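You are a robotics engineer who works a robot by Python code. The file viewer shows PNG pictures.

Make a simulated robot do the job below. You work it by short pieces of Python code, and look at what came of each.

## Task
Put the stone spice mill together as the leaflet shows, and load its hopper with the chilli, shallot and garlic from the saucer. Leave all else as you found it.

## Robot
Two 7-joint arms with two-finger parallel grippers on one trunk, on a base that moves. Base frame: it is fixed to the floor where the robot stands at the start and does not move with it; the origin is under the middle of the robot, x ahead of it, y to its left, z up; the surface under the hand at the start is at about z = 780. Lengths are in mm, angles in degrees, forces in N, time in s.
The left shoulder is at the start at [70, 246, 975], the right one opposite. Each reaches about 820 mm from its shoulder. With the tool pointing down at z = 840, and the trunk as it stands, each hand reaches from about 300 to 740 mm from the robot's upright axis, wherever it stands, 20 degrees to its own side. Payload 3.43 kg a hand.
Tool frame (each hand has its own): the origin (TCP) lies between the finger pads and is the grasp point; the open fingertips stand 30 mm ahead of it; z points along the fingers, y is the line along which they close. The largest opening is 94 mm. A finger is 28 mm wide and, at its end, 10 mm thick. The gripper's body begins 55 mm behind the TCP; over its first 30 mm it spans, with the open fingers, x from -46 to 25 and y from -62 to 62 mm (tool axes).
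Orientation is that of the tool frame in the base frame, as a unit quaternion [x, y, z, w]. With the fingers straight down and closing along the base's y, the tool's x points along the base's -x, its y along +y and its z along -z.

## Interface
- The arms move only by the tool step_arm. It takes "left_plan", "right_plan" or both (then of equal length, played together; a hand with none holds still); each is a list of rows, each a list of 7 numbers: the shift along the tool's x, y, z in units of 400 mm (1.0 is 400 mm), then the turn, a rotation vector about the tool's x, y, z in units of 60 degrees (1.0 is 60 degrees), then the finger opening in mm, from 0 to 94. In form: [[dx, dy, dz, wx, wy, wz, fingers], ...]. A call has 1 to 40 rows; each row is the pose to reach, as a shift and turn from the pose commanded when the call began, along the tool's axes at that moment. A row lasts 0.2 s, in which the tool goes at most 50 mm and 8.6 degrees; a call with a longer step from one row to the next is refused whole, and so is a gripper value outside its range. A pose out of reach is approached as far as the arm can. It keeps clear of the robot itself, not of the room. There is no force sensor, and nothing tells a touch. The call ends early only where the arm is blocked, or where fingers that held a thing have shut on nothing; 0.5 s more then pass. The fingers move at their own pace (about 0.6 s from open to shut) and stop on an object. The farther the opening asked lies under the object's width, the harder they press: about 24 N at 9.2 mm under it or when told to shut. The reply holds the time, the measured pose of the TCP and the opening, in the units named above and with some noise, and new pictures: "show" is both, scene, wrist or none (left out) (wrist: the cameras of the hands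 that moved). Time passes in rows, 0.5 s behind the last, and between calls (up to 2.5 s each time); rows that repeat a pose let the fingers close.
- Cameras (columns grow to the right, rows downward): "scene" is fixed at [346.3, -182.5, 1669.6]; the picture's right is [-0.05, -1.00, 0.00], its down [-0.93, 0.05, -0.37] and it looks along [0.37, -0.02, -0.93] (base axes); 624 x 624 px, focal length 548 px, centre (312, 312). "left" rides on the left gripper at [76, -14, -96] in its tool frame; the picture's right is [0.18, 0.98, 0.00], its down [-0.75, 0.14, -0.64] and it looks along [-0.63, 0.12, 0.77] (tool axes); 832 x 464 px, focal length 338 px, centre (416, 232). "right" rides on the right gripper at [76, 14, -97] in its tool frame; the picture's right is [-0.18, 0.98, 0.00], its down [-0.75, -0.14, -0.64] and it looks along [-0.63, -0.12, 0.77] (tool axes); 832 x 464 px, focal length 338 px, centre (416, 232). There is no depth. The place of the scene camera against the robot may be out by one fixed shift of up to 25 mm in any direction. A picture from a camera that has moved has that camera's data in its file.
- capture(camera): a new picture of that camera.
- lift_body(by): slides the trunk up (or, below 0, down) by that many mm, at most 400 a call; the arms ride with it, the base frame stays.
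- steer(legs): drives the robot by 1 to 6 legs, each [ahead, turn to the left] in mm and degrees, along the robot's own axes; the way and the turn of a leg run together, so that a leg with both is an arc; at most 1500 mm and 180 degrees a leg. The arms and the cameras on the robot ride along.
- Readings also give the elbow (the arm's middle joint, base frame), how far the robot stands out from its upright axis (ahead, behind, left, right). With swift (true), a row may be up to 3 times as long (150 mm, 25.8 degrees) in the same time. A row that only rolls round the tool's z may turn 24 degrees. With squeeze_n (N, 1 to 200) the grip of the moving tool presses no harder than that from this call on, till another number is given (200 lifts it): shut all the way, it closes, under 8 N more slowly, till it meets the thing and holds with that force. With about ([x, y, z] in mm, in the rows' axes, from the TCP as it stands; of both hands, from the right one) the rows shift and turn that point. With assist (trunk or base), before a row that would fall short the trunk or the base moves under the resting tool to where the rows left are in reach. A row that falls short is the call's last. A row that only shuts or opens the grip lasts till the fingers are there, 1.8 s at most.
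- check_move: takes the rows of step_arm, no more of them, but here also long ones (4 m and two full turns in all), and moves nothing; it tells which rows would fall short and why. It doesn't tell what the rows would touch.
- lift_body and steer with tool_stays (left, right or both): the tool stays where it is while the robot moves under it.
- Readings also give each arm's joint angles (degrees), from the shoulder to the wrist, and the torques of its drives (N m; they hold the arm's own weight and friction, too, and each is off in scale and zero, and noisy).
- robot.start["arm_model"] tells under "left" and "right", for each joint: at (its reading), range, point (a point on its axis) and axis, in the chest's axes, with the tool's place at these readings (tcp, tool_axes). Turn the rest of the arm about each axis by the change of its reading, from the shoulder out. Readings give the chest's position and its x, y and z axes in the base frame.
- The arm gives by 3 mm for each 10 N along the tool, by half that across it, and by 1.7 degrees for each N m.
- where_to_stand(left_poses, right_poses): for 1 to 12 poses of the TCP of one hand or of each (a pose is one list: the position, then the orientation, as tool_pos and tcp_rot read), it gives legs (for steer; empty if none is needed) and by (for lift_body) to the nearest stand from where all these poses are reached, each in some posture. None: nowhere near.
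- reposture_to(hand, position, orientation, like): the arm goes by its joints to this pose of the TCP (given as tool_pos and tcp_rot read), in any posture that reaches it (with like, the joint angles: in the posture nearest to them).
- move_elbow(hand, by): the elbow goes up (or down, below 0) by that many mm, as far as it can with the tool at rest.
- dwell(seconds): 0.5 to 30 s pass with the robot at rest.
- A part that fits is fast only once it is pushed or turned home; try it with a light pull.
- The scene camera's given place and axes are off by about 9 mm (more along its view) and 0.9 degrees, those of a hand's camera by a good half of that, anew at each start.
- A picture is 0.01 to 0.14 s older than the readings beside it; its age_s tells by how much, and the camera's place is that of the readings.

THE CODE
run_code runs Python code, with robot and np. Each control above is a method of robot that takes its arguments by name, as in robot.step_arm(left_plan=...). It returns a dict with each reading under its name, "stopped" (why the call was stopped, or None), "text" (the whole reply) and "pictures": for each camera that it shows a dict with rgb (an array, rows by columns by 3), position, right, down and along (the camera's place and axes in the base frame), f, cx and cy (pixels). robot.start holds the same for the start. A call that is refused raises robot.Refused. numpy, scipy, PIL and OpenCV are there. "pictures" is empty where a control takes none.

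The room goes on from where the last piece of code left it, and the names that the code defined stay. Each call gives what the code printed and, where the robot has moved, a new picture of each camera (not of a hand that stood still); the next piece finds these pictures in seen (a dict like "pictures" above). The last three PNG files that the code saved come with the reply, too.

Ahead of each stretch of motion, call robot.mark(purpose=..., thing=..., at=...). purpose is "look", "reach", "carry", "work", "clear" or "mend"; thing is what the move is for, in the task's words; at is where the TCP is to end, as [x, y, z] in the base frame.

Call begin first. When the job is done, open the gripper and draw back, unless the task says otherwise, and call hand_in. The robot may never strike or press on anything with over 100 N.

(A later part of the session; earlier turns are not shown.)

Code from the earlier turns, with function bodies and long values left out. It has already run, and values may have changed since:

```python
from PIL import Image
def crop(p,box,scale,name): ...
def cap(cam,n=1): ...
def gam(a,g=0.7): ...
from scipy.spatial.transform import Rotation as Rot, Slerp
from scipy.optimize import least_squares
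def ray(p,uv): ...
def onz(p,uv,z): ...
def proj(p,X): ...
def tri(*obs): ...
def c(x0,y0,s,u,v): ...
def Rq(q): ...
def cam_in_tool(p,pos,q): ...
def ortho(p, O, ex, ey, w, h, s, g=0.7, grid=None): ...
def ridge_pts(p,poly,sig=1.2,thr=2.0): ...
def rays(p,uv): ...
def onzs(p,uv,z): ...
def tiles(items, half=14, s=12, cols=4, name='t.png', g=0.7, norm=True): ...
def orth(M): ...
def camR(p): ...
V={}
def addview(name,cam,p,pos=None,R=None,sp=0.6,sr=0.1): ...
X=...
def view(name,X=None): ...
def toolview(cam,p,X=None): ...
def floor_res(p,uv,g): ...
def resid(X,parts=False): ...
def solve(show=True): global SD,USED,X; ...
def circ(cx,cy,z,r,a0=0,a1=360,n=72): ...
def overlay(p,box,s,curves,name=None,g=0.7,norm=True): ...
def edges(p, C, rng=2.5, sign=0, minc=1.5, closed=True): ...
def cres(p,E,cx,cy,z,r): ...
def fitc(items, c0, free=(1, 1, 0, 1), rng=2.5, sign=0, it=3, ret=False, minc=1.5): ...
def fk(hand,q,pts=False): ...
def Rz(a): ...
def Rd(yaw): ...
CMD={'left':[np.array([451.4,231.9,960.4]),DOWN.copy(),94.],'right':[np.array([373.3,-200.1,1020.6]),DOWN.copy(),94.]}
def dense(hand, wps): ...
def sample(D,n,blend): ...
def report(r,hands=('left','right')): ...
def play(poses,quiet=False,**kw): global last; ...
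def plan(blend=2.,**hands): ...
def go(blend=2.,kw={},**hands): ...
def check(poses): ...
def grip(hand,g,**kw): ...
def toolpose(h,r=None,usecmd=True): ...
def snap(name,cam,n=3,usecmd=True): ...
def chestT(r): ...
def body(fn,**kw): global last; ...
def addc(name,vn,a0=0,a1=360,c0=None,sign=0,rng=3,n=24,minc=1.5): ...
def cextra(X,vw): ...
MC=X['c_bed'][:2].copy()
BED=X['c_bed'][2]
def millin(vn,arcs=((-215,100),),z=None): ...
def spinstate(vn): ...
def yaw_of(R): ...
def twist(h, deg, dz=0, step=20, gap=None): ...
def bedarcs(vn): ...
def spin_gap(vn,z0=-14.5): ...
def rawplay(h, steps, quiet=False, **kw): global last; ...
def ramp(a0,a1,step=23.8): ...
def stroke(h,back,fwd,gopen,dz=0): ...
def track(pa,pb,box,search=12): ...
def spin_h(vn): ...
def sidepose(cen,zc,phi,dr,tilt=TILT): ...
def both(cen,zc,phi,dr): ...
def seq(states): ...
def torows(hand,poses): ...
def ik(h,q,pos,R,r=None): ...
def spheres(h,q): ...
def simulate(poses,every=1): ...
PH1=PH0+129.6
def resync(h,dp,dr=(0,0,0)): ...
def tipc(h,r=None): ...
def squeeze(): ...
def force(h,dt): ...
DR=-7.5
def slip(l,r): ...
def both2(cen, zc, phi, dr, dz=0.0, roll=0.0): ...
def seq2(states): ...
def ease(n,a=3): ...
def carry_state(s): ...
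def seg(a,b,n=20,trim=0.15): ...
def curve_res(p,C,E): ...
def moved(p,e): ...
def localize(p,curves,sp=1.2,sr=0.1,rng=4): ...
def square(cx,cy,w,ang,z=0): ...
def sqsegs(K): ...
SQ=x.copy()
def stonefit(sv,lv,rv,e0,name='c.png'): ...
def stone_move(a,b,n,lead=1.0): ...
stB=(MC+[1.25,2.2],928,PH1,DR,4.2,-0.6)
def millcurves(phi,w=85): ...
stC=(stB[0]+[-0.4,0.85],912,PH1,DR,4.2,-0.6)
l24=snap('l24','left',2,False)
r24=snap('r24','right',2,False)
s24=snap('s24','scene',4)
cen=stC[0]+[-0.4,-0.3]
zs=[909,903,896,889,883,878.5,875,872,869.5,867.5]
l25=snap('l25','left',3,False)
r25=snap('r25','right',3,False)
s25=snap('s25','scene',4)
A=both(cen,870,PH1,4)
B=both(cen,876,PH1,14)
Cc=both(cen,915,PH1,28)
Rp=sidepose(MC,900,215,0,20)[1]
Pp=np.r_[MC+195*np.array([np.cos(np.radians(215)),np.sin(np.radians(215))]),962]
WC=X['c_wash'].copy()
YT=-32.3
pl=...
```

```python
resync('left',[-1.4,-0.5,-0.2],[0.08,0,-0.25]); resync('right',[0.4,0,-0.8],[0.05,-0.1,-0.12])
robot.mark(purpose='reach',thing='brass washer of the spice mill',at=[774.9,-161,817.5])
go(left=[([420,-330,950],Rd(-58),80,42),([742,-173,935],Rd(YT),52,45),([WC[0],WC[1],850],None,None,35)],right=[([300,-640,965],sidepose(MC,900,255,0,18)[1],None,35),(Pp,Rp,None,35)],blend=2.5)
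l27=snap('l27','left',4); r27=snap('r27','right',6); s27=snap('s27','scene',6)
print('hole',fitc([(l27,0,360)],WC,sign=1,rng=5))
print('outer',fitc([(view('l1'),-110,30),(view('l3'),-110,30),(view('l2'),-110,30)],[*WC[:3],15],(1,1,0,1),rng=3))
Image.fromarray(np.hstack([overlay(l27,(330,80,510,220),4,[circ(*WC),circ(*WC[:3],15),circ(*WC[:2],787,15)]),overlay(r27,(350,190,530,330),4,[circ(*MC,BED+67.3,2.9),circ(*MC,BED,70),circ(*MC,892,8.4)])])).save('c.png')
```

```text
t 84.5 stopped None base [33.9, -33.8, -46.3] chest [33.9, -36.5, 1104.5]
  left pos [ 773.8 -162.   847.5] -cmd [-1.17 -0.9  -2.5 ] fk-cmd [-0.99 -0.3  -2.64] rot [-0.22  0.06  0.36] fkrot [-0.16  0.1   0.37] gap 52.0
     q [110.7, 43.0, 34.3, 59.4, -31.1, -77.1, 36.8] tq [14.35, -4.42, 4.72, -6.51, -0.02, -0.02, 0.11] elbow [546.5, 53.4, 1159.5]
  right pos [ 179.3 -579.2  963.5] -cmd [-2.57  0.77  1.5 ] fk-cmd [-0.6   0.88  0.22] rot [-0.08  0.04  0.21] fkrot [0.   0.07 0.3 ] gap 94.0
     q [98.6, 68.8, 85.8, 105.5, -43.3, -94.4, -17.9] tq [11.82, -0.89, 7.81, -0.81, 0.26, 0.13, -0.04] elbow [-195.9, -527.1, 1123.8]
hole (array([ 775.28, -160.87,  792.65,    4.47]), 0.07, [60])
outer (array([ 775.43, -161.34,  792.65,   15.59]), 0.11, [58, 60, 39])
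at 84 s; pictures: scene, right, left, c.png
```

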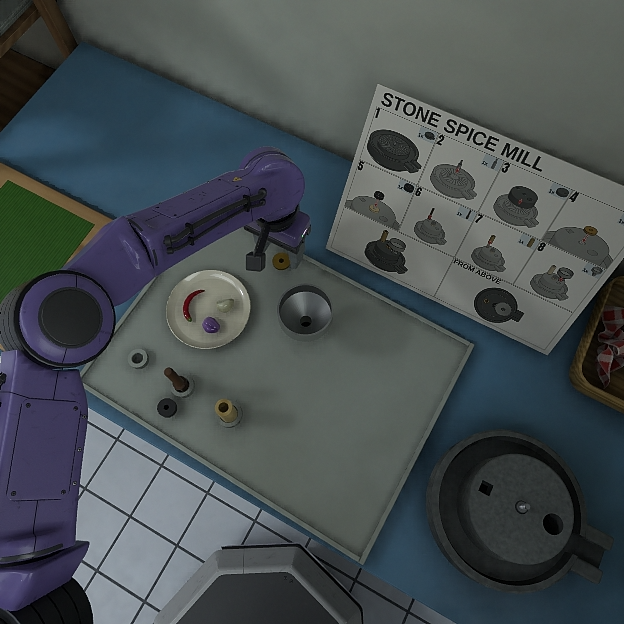

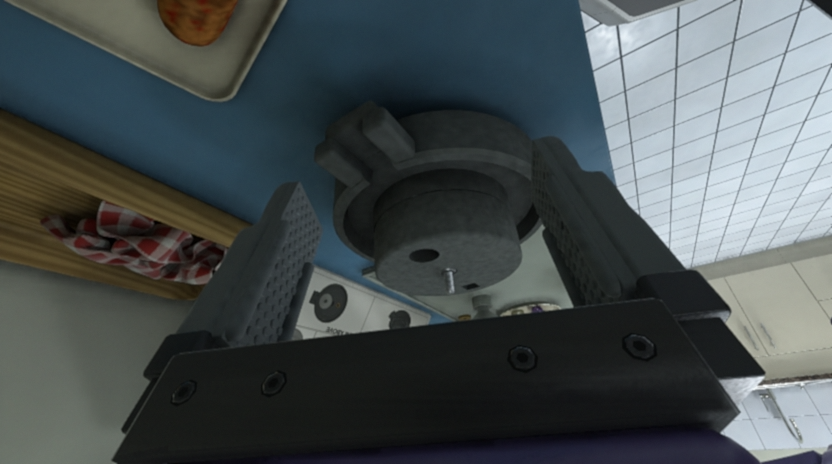

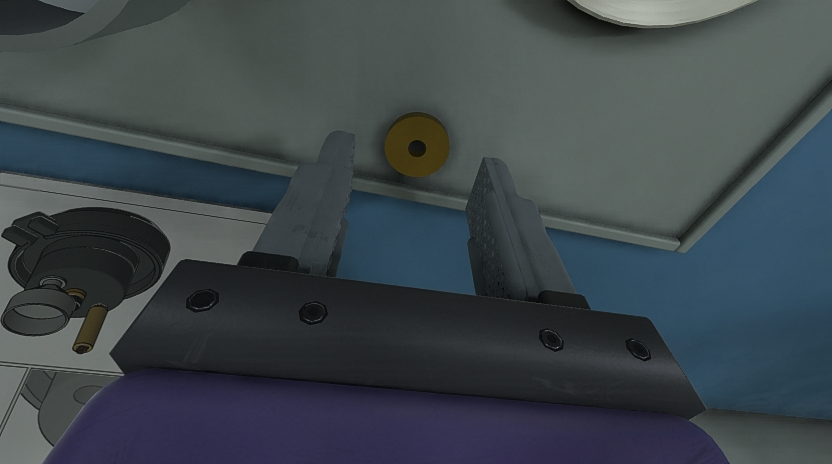

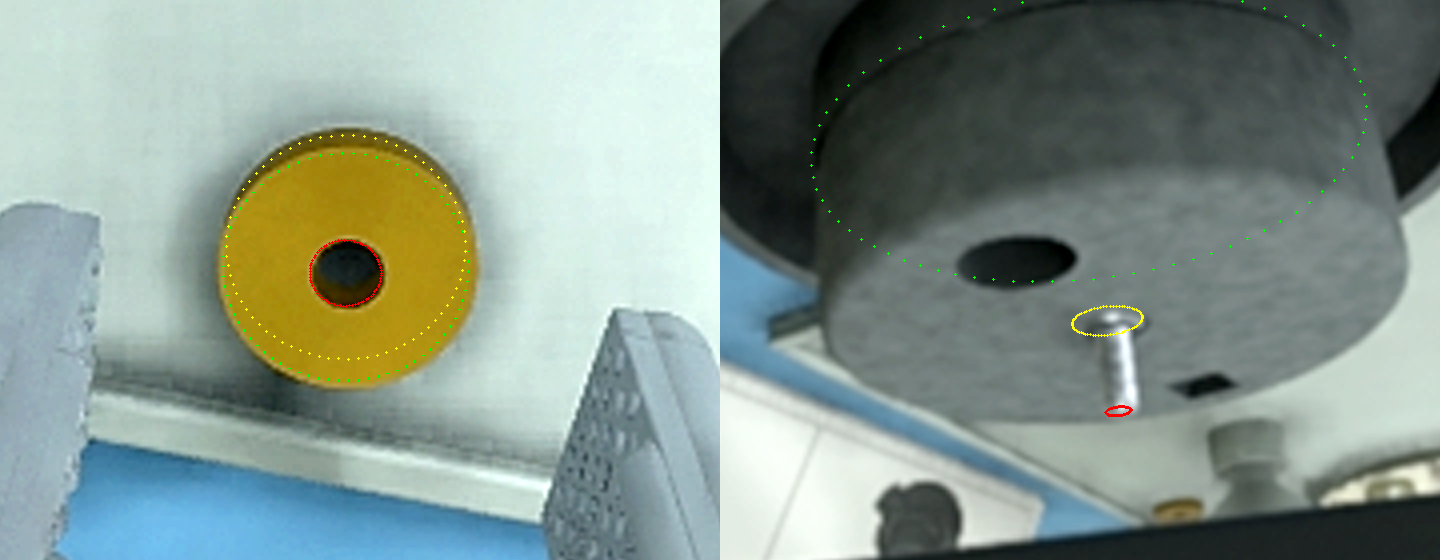

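```python
def sync(h,k=1.0):
    p,R=toolpose(h,None,False); d=np.degrees(Rot.from_matrix(R@CMD[h][1].T).as_rotvec()); resync(h,(p-CMD[h][0])*k,d*0.5*k)
def resnap(n):
    V[n]['pos'],V[n]['R']=toolpose(V[n]['cam'],None,False); V[n]['sp']=0.8; return view(n)
l27=resnap('l27'); r27=resnap('r27'); sync('left')
w=fitc([(l27,YT-100,YT+100)],[*WC[:3],16],rng=4); hcen=fitc([(l27,0,360)],WC,sign=1,rng=3); print(w,hcen)
print('floor',fitc([(l27,YT+130,YT+230)],[*w[0][:2],786.7,w[0][3]],(0,0,1,0),sign=1,rng=2))
t=(w[0][:2]+hcen[0][:2])/2
go(left=[([*t,822],Rd(YT),44,14),([*t,817.5],None,None,5)],blend=1.5)
grip('left',0)
l28=snap('l28','left',3,False)
overlay(l28,(330,90,510,240),6,[circ(*WC)],'c.png');
```

```text
(array([ 774.52, -160.99,  792.65,   15.82]), 0.09, [60]) (array([ 774.5 , -160.97,  792.65,    4.45]), 0.07, [60])
floor (array([ 774.52, -160.99,  786.59,   15.82]), 0.1, [60])
t 85.8 stopped None base [33.9, -33.8, -46.3] chest [33.9, -36.4, 1104.5]
  left pos [ 774.7 -159.3  818.1] -cmd [0.19 1.68 0.6 ] fk-cmd [0.68 1.14 0.62] rot [-0.11  0.03 -0.11] fkrot [-0.18  0.11 -0.15] gap 44.9
     q [106.6, 42.1, 34.4, 57.3, -31.2, -73.7, 34.0] tq [13.33, -5.12, 4.77, -7.54, 0.16, -0.06, -0.02] elbow [548.2, 46.9, 1147.2]
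t 86.8 stopped None base [33.9, -33.8, -46.3] chest [33.8, -36.4, 1104.5]
  left pos [ 774.9 -159.2  817.9] -cmd [0.39 1.78 0.4 ] fk-cmd [0.65 1.49 0.04] rot [-0.11  0.03 -0.22] fkrot [-0.19  0.17 -0.13] gap 29.9
     q [106.5, 42.1, 34.4, 57.2, -31.1, -73.7, 33.9] tq [13.39, -4.77, 4.46, -6.78, 0.14, -0.05, 0.01] elbow [549.0, 42.2, 1146.9]
at 87 s; pictures: scene, left, c.png
```

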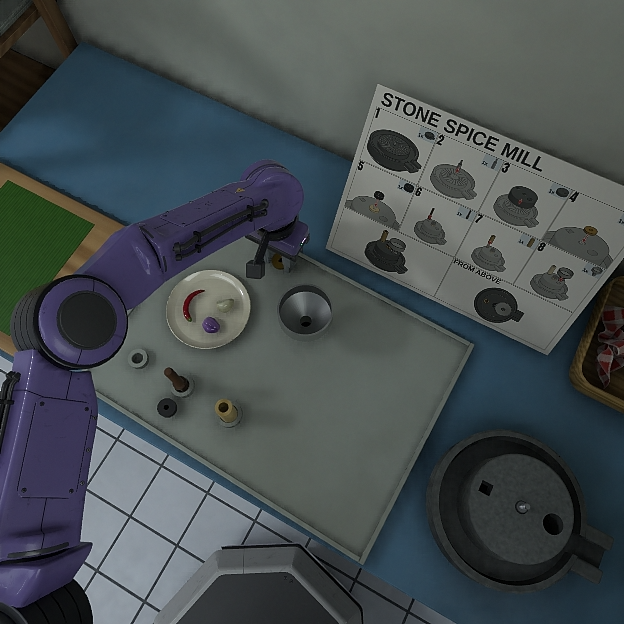

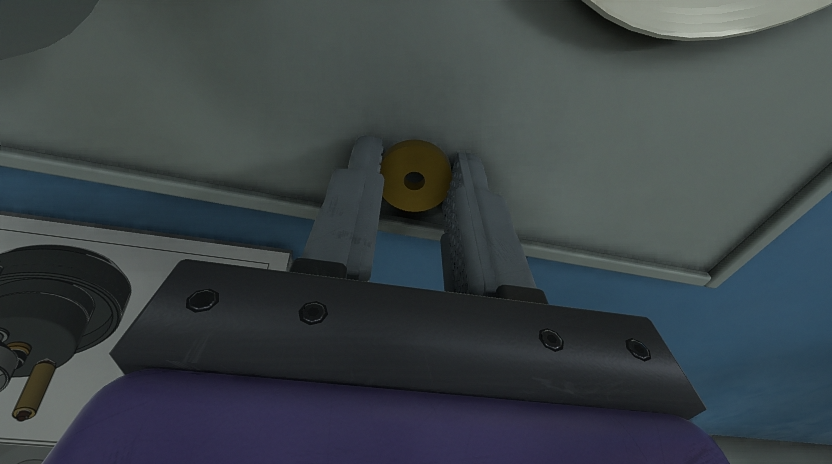

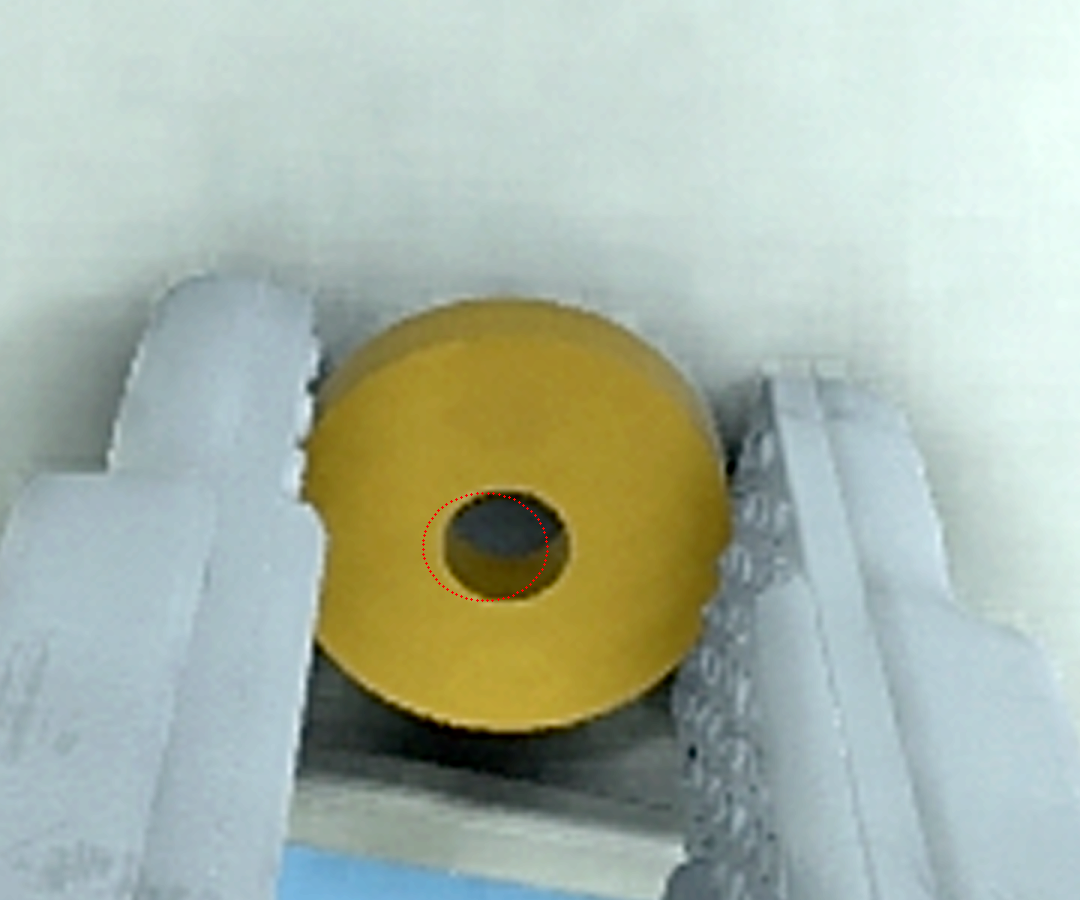

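```python
sync('left',0.6)
robot.mark(purpose='carry',thing='brass washer of the spice mill',at=[341.6,-468.1,925])
YM=-55
pl=plan(left=[(CMD['left'][0]+[0,0,20],None,None,15),([750,-175,935],None,None,40),([370,-450,975],Rd(YM),None,46),([*MC,958],None,None,20)],blend=2.5); check(pl); simulate(pl,20)
play(pl)
l29=snap('l29','left',4,False); r29=snap('r29','right',6,False)
tv=toolview('left',V['l29']['p']); print('washer in tool',fitc([(tv,0,360)],[0,0,25.3,4.45],sign=1),fitc([(tv,-60,60),(tv,120,230)],[0,0,25.3,15.82],(1,1,1,0),rng=2))
Image.fromarray(np.hstack([overlay(l29,(330,90,510,230),4,[circ(*MC,893.4,4),circ(*MC,892,8.4)]),overlay(r29,(390,240,510,333.34),6,[circ(*MC,BED+67.3,2.9)])])).save('c.png')
```

```text
every row is in reach
1 clear 383 (np.int64(0), np.int64(0)) err 0.0 [107.  42.  34.  58. -31. -74.  34.] [ 99.  69.  86. 105. -43. -94. -18.]
19 clear 105 (np.int64(3), np.int64(3)) err 0.0 [121.  -9.  52.  65. -17. -85.  71.] [ 99.  69.  86. 105. -43. -94. -18.]
t 91.1 stopped None base [33.9, -33.8, -46.3] chest [34.6, -37.4, 1105.4]
  left pos [ 341.4 -469.3  958.2] -cmd [-0.21 -1.18  0.2 ] fk-cmd [ 0.11 -0.98  0.6 ] rot [-0.15 -0.05  0.23] fkrot [-0.04 -0.03  0.15] gap 29.9
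     q [120.7, -8.4, 52.7, 65.5, -17.9, -84.7, 71.3] tq [12.9, 5.91, 4.67, -8.84, 0.05, 0.03, 0.0] elbow [388.5, -145.7, 1235.9]
washer in tool (array([-0.73,  0.06, 25.3 ,  4.45]), 0.1, [57]) (array([-0.48,  0.1 , 25.01, 15.82]), 0.1, [56, 58])
at 91 s; pictures: scene, left, c.png
```

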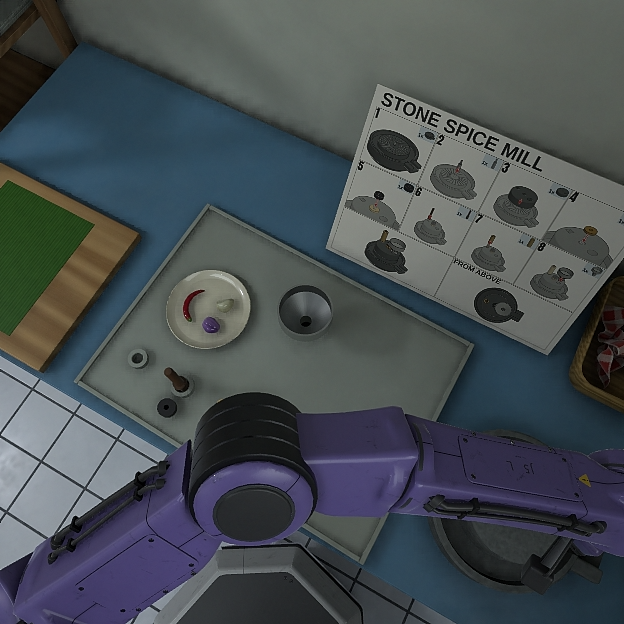

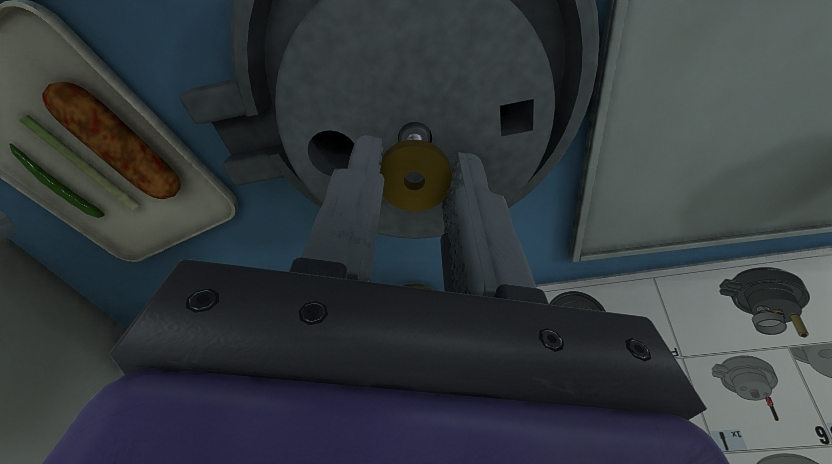

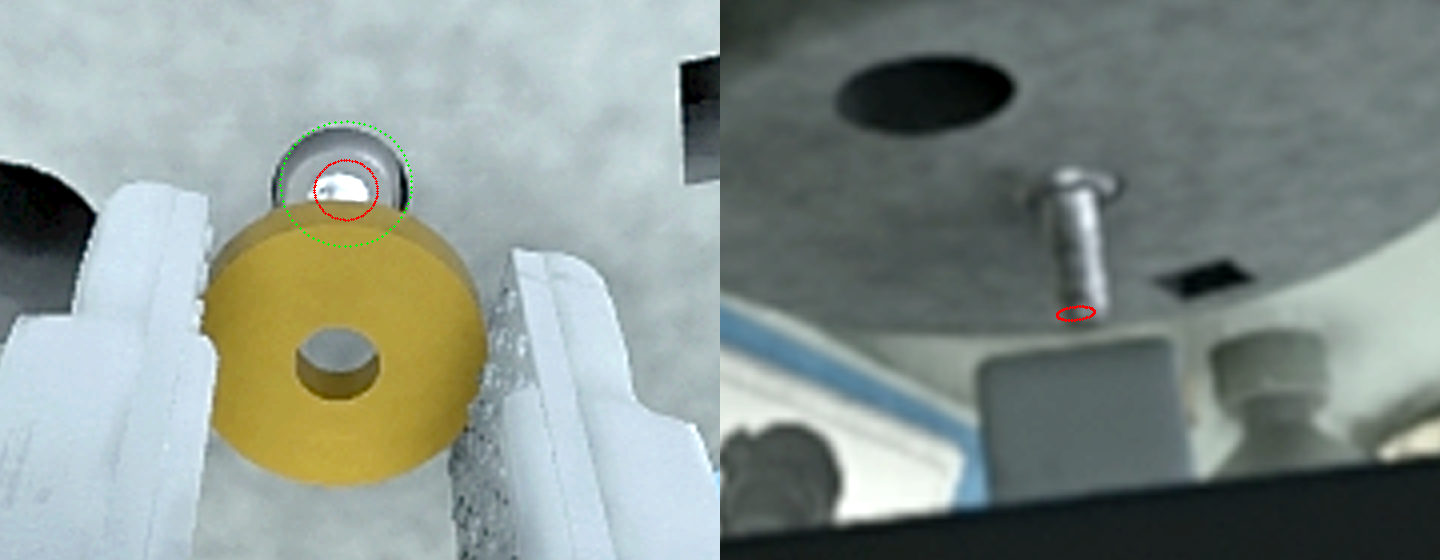

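```python
TOP=892.2
def stoneT(e,C): return C@Rz(e[3]).T+e[:3]
def fit_stone(items,e0,free=(1,1,0,1),rng=3):
    e=np.array(e0,float); fr=np.array(free,bool)
    for k in range(3):
        Es=[edges(p,stoneT(e,C),rng if k==0 else 1.5,sg,0.6) for p,C,sg in items]
        def f(x):
            ee=e.copy();ee[fr]=x; return np.concatenate([curve_res(p,stoneT(ee,C),E) for (p,C,sg),E in zip(items,Es) if len(E)])
        s=least_squares(f,e[fr],loss='cauchy',f_scale=.3); e[fr]=s.x
    print('stone',e,[round(float(np.median(curve_res(p,stoneT(e,C),E))),2) if len(E) else None for (p,C,sg),E in zip(items,Es)]); return e
STE=fit_stone([(s27,circ(44.1,0,0,12.95),1),(s27,circ(0,0,-3.4,70.2,-70,120),0)]+[(s27,C,0) for C in sqsegs(square(*SQ))],[*MC,TOP,-122.2])
def mill_in(p):
    e=fit_stone([(p,circ(44.1,0,0,12.95,-150,60),1),(p,circ(0,0,-3.4,70.2,-50,40),0),(p,circ(0,0,-3.4,70.2,140,220),0),(p,circ(0,0,-2.5,69.6,85,100,12),0)]+[(p,C,0) for C in sqsegs(square(*SQ))],STE,(1,1,1,1),rng=5)
    print(' offset seen',e-STE)
    rc=fitc([(p,10,110),(p,175,220)],X['c_rim'],(1,1,1,0),sign=1,rng=4); print(' rim offset',rc[0]-X['c_rim'],rc[1:])
    return e[:3]-STE[:3],rc[0][:3]-X['c_rim'][:3]
o1,o2=mill_in(l29)
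print('bore',fitc([(l29,50,200)],[*MC,TOP+o1[2],8.4],rng=3,sign=1))
for o in(o1,o2): print('pin in tool',l29['tR'].T@(np.r_[MC,BED+67.3]+o-l29['tpos']))
```

```text
stone [ 341.27 -467.41  892.2  -122.29] [-0.2, 0.1, -0.3, -0.2, -0.2, -0.2]
stone [ 341.55 -469.22  892.9  -122.7 ] [-0.42, 0.13, -0.09, -0.58, 0.23, -1.3, None, 0.0]
 offset seen [ 0.28 -1.82  0.7  -0.41]
 rim offset [ 0.23 -1.66  0.55  0.  ] (0.1, [40, 35])
bore (array([ 341.54, -469.1 ,  892.9 ,    8.71]), 0.09, [60])
pin in tool [-0.72 -0.14 43.03]
pin in tool [-0.56 -0.09 43.19]
at 91 s; pictures: none, as the robot has not moved
```

```python
p0=CMD['left'][0]+CMD['left'][1]@[-0.1,-0.18,0]
go(left=[(p0-[0,0,9],None,None,6),(p0-[0,0,17],None,None,4)],blend=1.5)
l30=snap('l30','left',3,False); r30=snap('r30','right',4,False)
tv=toolview('left',V['l30']['p']); print('washer in tool',fitc([(tv,-60,60),(tv,120,230)],[0,0,25.3,15.82],(1,1,1,0),rng=2))
Image.fromarray(np.hstack([overlay(l30,(330,90,510,230),4,[]),overlay(r30,(390,240,510,333.34),6,[])])).save('c.png')
```

```text
t 92.6 stopped None base [33.9, -33.8, -46.3] chest [34.2, -37.0, 1105.5]
  left pos [ 342.8 -467.   941.9] -cmd [1.28 1.31 0.9 ] fk-cmd [ 1.37 -0.42  1.53] rot [-0.1   0.05  0.08] fkrot [-0.02 -0.03  0.14] gap 29.9
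     q [119.4, -8.7, 51.6, 65.8, -19.1, -82.5, 70.5] tq [13.23, 7.74, 4.0, -8.95, -0.33, -0.11, 0.05] elbow [387.4, -151.0, 1226.7]
washer in tool (array([-0.35,  0.02, 24.72, 15.82]), 0.1, [59, 58])
at 93 s; pictures: scene, left, c.png
```

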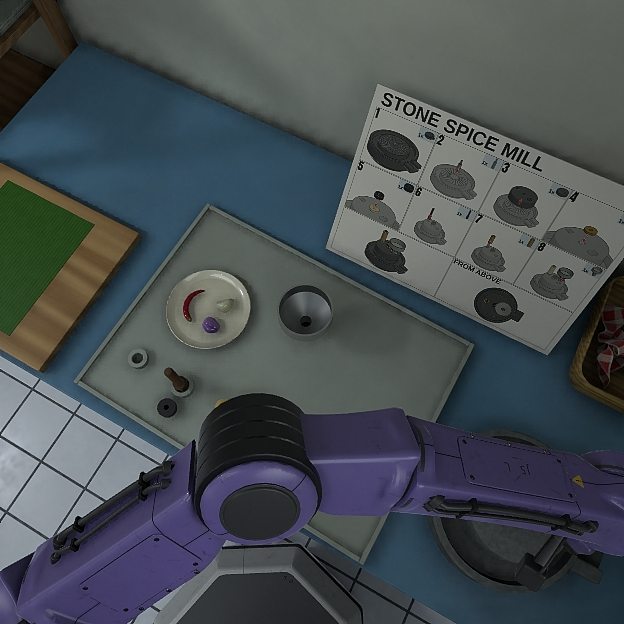

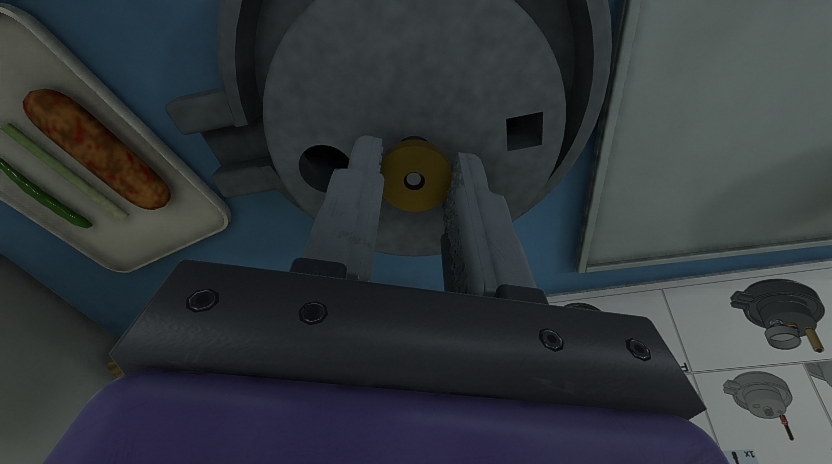

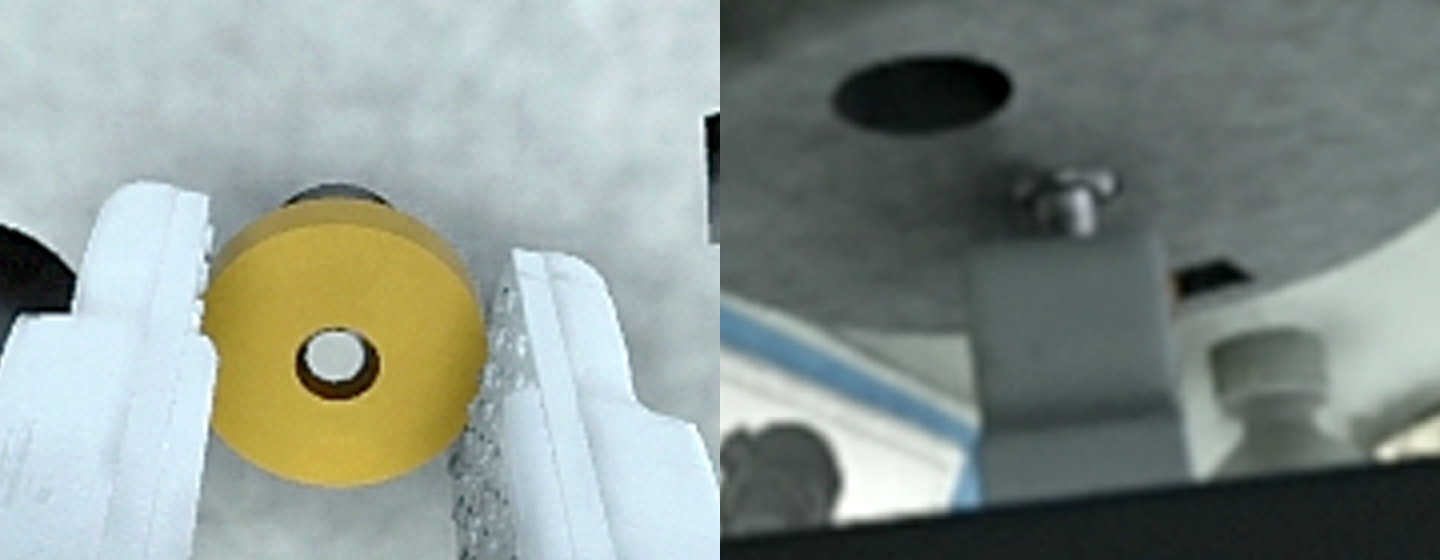

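```python
o1,o2=mill_in(l30); pin=l30['tR'].T@(np.r_[MC,BED+67.3]+(o1+o2)/2-l30['tpos']); print('pin in tool',pin)
d=np.clip(pin[:2]-[-0.45,0.05],-0.7,0.7)
p0=CMD['left'][0]+CMD['left'][1]@[*d,0]; dn=pin[2]+22.3-31.0; print('down',dn)
go(left=[(p0-[0,0,2],None,None,3),(p0-[0,0,dn+0.8],None,None,5)],blend=1.5)
l31=snap('l31','left',3,False); r31=snap('r31','right',4,False)
tv=toolview('left',V['l31']['p']); print('washer in tool',fitc([(tv,-60,60),(tv,120,160),(tv,200,230)],[0,0,25.3,15.82],(1,1,1,0),rng=2))
o1,o2=mill_in(l31); print('stone top in tool',l31['tR'].T@(np.r_[MC,TOP]+o1-l31['tpos']))
Image.fromarray(np.hstack([overlay(l31,(330,90,510,230),4,[]),overlay(r31,(390,240,510,333.34),6,[])])).save('c.png')
```

```text
stone [ 342.54 -468.    893.24 -122.82] [-0.29, 0.08, -0.09, -0.7, 0.2, None, None, -0.11]
 offset seen [ 1.27 -0.59  1.04 -0.54]
 rim offset [ 1.26 -0.33  0.96  0.  ] (0.11, [35, 37])
pin in tool [-0.58 -0.37 26.55]
down 17.846793017525684
t 94.0 stopped None base [33.9, -33.8, -46.3] chest [34.0, -34.8, 1104.6]
  left pos [ 340.8 -468.2  927.5] -cmd [-0.45  0.46  5.15] fk-cmd [1.03 1.24 3.91] rot [-0.21 -0.15  0.23] fkrot [-0.18 -0.12  0.21] gap 29.9
     q [117.4, -8.7, 51.8, 65.9, -21.7, -81.0, 70.9] tq [12.18, 5.11, 4.38, -6.55, -0.03, 0.05, -0.01] elbow [391.0, -151.1, 1218.6]
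washer in tool (array([-0.21,  0.02, 24.46, 15.82]), 0.1, [59, 60, 56])
stone [ 341.88 -467.73  893.6  -122.23] [-0.72, 0.15, -0.04, -0.14, 0.08, None, None, -0.11]
 offset seen [ 0.61 -0.32  1.4   0.06]
 rim offset [0.5  0.01 1.07 0.  ] (0.1, [32, 38])
stone top in tool [-0.77  0.19 33.29]
at 94 s; pictures: scene, left, c.png
```

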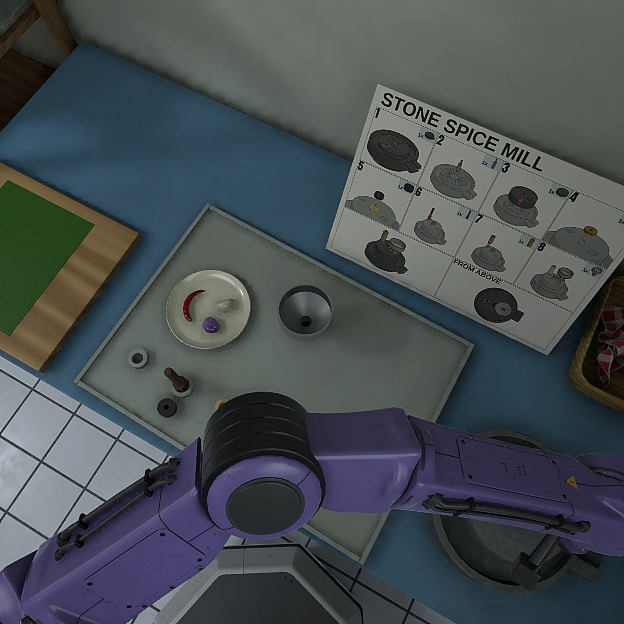

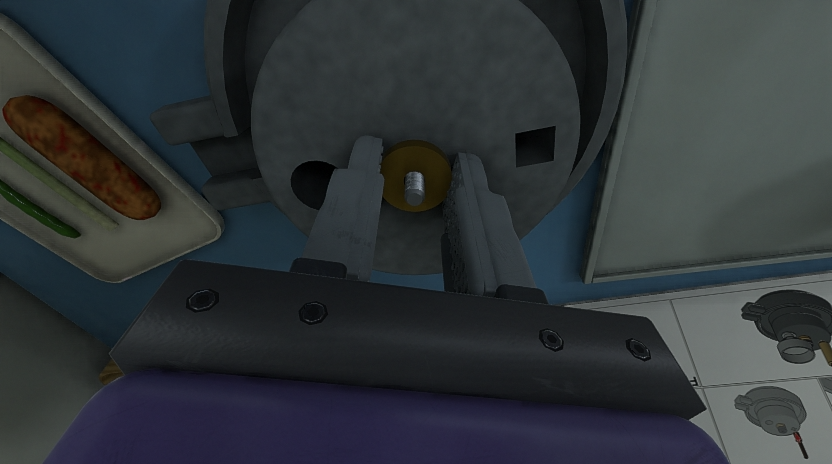

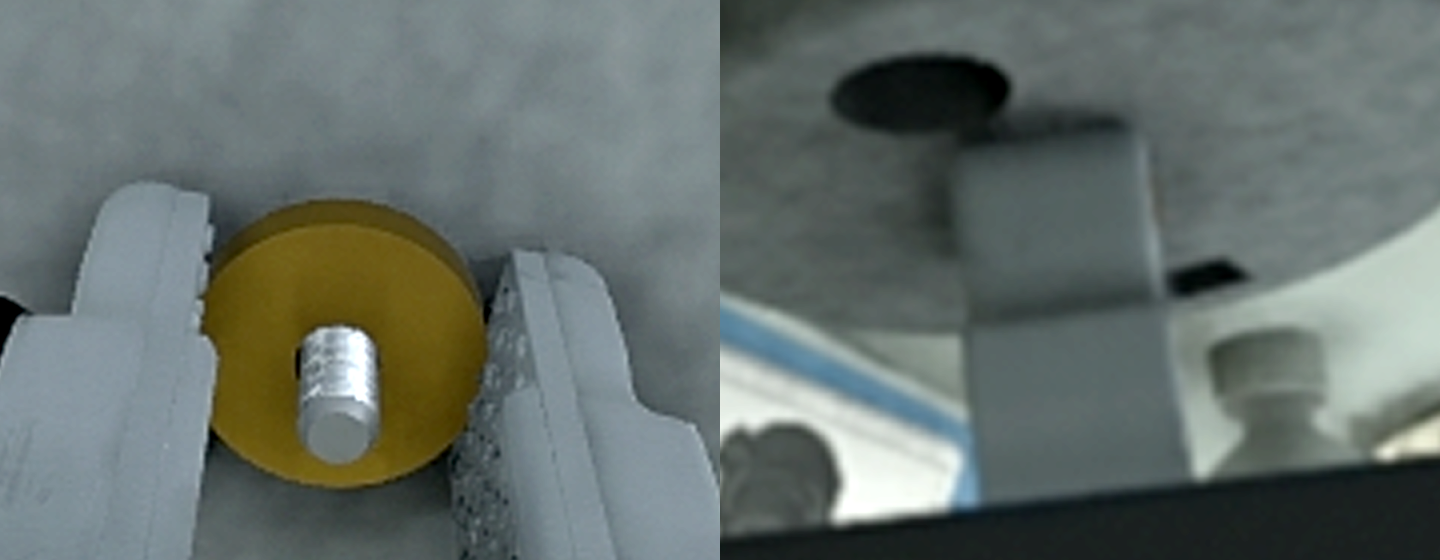

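```python
l_=view('l0'); r_=view('r0'); NC=X['p_cap'].copy()
nh=fitc([(l_,0,360),(r_,0,360),(s27,0,360)],[*NC,4.3],(1,1,1,1),sign=1,rng=2); print('nut hole',nh); NC=nh[0][:3]
ims=[ortho(p,[NC[0]+22,NC[1]+22,NC[2]],[0,-1,0],[-1,0,0],44,44,11,g=0.5) for p in(l_,r_,s27)]
Image.fromarray(np.hstack(ims)).save('a.png')
E=edges(l_,circ(*NC,15.5,-140,30,200),2.5,1); W=onzs(l_,E,NC[2])-NC; th=np.arctan2(W[:,1],W[:,0]); rr=np.hypot(W[:,0],W[:,1])
for n in(8,10,12,14,16):
    z=np.mean((rr-np.polyval(np.polyfit(th,rr,2),th))*np.exp(1j*n*th)); print(n,round(abs(z)*2,3),'corner at',round(np.degrees(np.angle(z))/n,1))
print(rr.min(),rr.max(),X['p_peg_top'],X['p_peg_top']-NC)
PT=X['p_peg_top']
overlay(l_,(30,95,190,245),8,[circ(*PT,5.5),circ(*PT[:2],812,10.5),circ(*PT[:2],798.6,12.5),circ(*NC,15.5),circ(*NC[:2],786.6,15.5)],'b.png',g=0.5);
```

```text
nut hole (array([525.95,  32.7 , 802.39,   4.01]), 0.19, [60, 60, 60])
8 0.01 corner at 0.0
10 0.017 corner at -0.9
12 0.203 corner at 11.7
14 0.02 corner at 3.9
16 0.051 corner at 10.1
14.290386788398482 15.073784918046092 [559.73   9.12 888.81] [ 33.78 -23.57  86.41]
at 94 s; pictures: a.png, b.png
```

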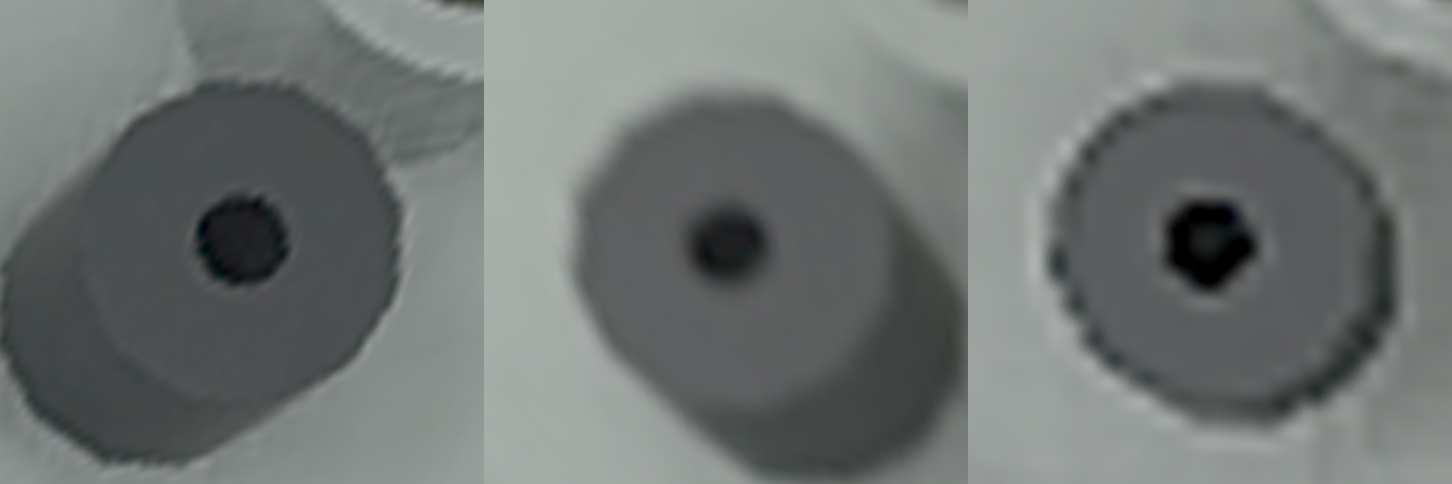

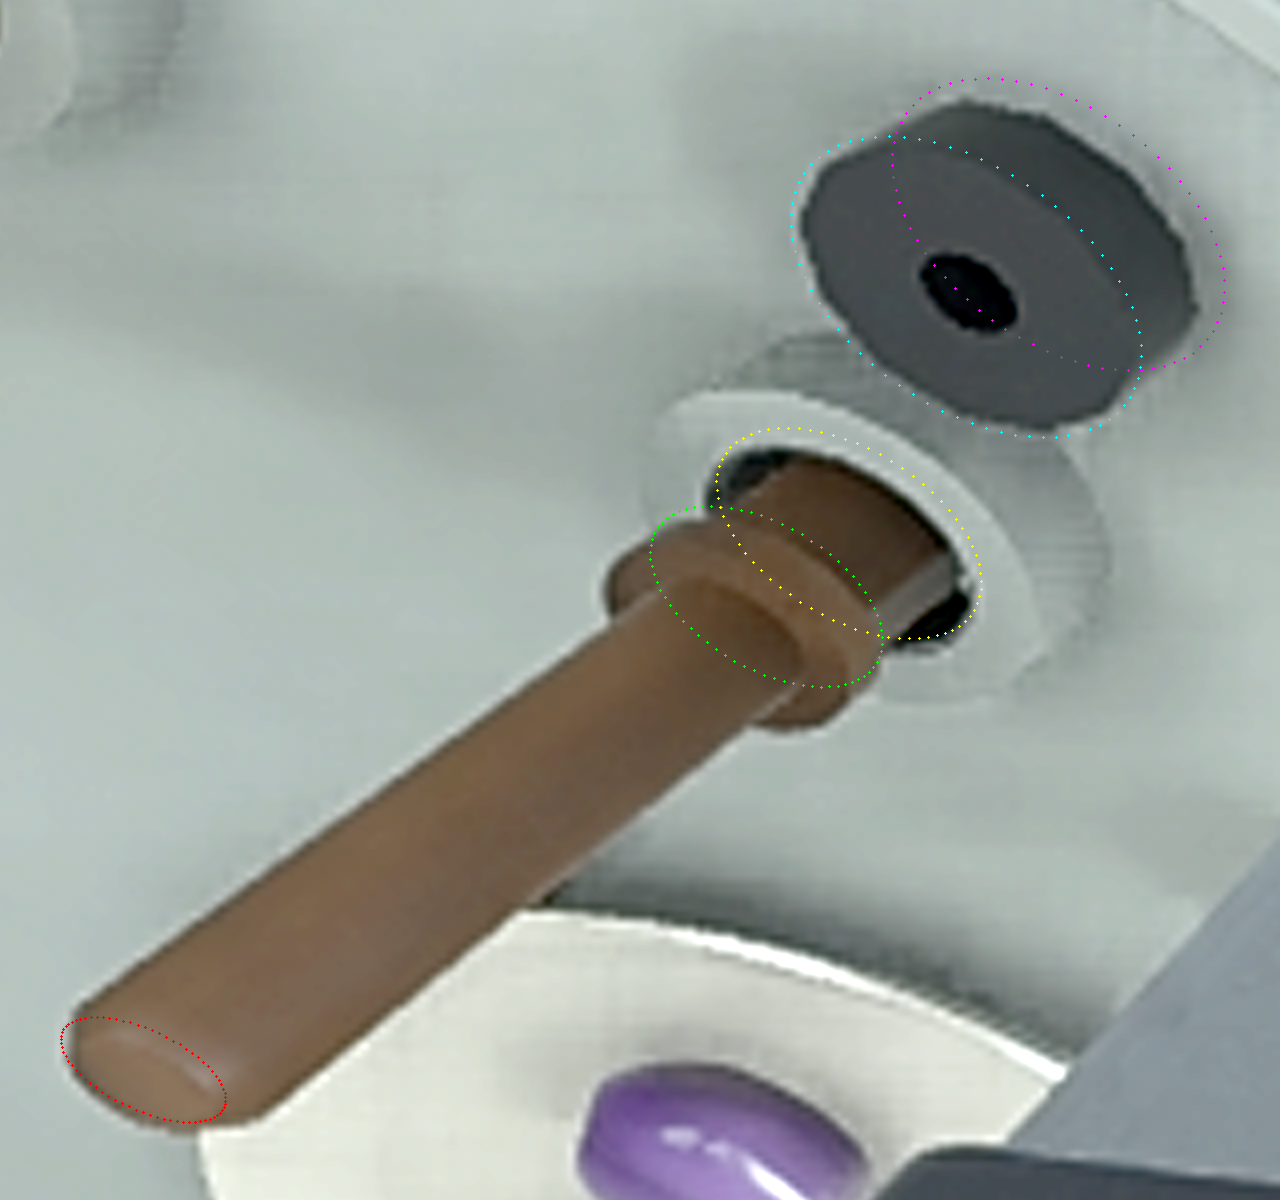

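```python
YN=-213.3
robot.mark(purpose='clear',thing='brass washer of the spice mill',at=[341.6,-468.1,965])
go(left=[(CMD['left'][0]+[0,0,3.5],None,44,20,1.5),(CMD['left'][0]+[0,0,42],None,48,22)],blend=1.3)
l32=snap('l32','left',3,False); r32=snap('r32','right',6,False)
pl=plan(left=[([380,-380,985],Rd(-85),None,40),([*NC[:2],945],Rd(YN),None,42),([*NC[:2],880],None,None,28)],blend=2.2); check(pl); simulate(pl,4)
Image.fromarray(np.hstack([overlay(l32,(330,70,510,210),4,[]),overlay(r32,(390,240,510,333.34),6,[])])).save('c.png')
```

```text
t 95.7 stopped None base [33.9, -33.8, -46.3] chest [34.9, -36.1, 1106.3]
  left pos [ 342.8 -466.7  965.3] -cmd [1.55 1.96 0.95] fk-cmd [2.24 0.64 2.85] rot [-0.15 -0.05  0.23] fkrot [-0.11 -0.12  0.25] gap 47.2
     q [121.3, -8.2, 53.0, 65.2, -17.3, -85.7, 71.5] tq [13.17, 5.58, 4.63, -8.67, 0.21, -0.11, 0.04] elbow [385.4, -149.8, 1237.9]
every row is in reach
1 clear 108 (np.int64(3), np.int64(3)) err 0.1 [122.  -7.  53.  67. -18. -85.  70.] [ 99.  69.  86. 105. -43. -95. -18.]
5 clear 193 (np.int64(3), np.int64(3)) err 0.0 [127.  14.  58.  92. -28. -84.  45.] [ 99.  69.  86. 105. -43. -95. -18.]
9 clear 308 (np.int64(3), np.int64(3)) err 0.0 [128.  37.  59. 114. -39. -88.  18.] [ 99.  69.  86. 105. -43. -95. -18.]
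13 clear 383 (np.int64(0), np.int64(0)) err 0.0 [129.  64.  58. 130. -44. -99. -14.] [ 99.  69.  86. 105. -43. -95. -18.]
17 clear 383 (np.int64(0), np.int64(0)) err 0.0 [ 132.   94.   57.  140.  -44. -121.  -50.] [ 99.  69.  86. 105. -43. -95. -18.]
21 clear 383 (np.int64(0), np.int64(0)) err 0.0 [ 133.  120.   58.  141.  -42. -142.  -85.] [ 99.  69.  86. 105. -43. -95. -18.]
24 clear 383 (np.int64(0), np.int64(0)) err 0.1 [ 137.  128.   46.  140.  -57. -139.  -93.] [ 99.  69.  86. 105. -43. -95. -18.]
at 96 s; pictures: scene, left, c.png
```

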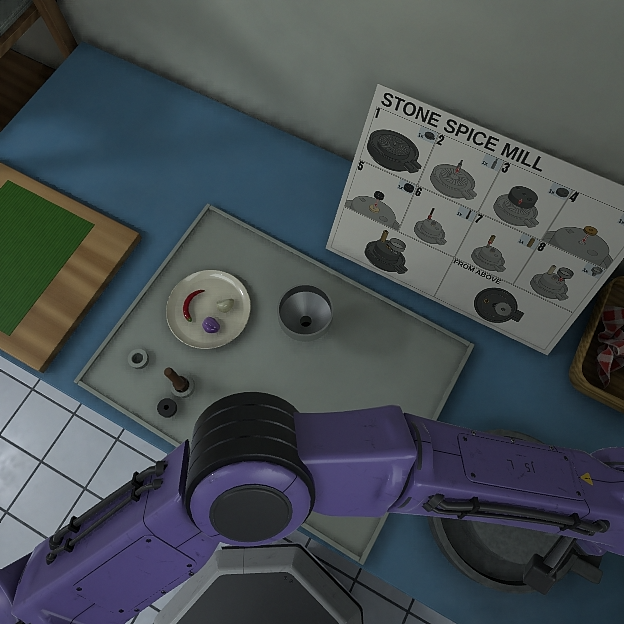

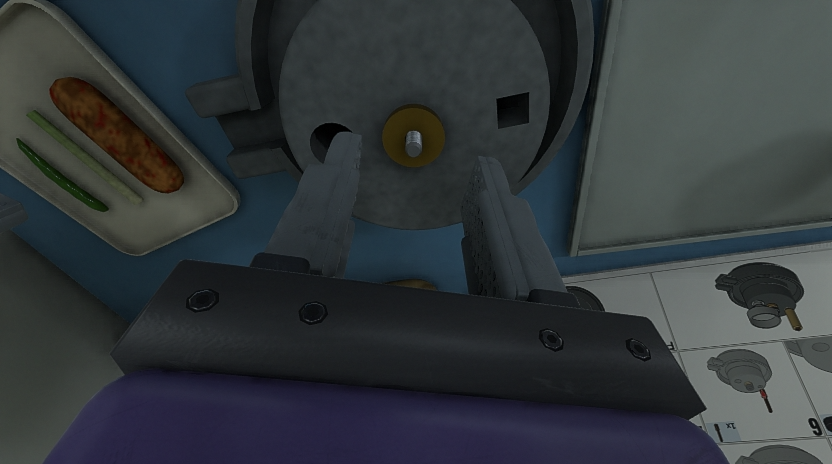

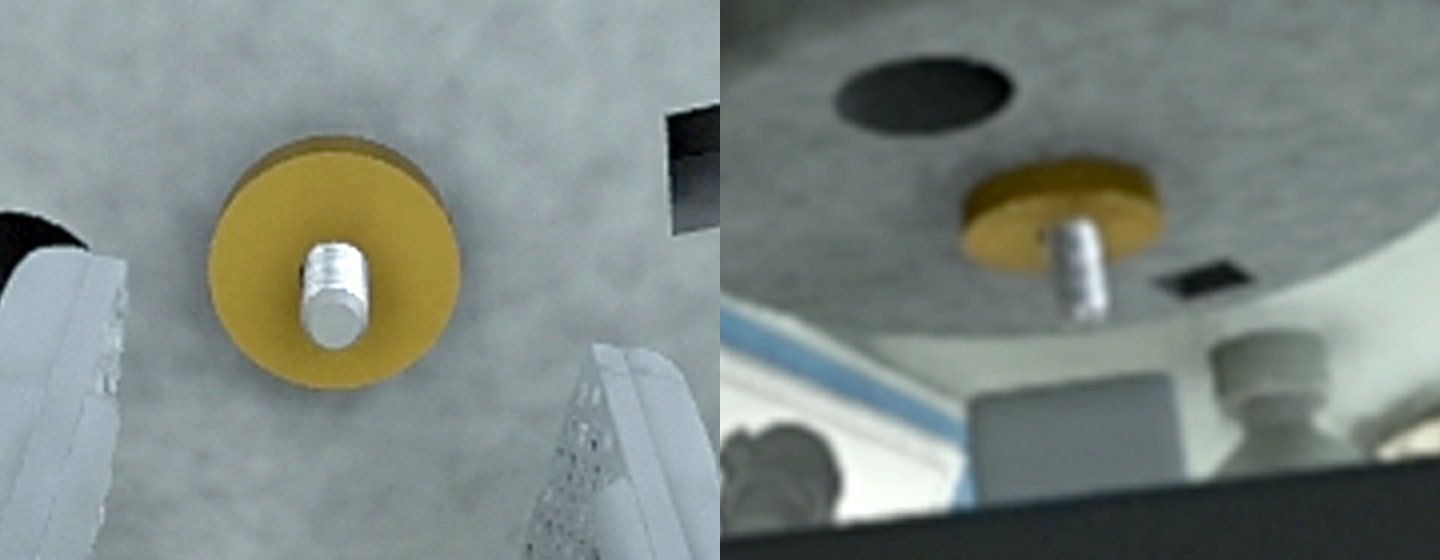

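```python
robot.mark(purpose='reach',thing='black nut of the spice mill',at=[525.9,32.7,820.5])
play(pl)
l33=snap('l33','left',4,False); sync('left')
overlay(l33,(290,0,530,200),5,[circ(*NC,4),circ(*NC,15),circ(*PT,5.5)],'c.png',g=0.5);
```

```text
t 101.1 stopped None base [33.9, -33.8, -46.3] chest [34.2, -36.1, 1105.0]
  left pos [525.2  34.  881. ] -cmd [-0.75  1.3   1.  ] fk-cmd [-0.27  0.62 -0.42] rot [0.1  0.33 0.06] fkrot [ 0.13  0.31 -0.1 ] gap 47.2
     q [136.3, 126.8, 47.0, 140.0, -56.7, -137.8, -94.0] tq [3.0, -10.04, 5.12, 2.97, 0.0, -0.05, -0.02] elbow [375.8, 316.2, 980.3]
at 101 s; pictures: scene, left, c.png
```

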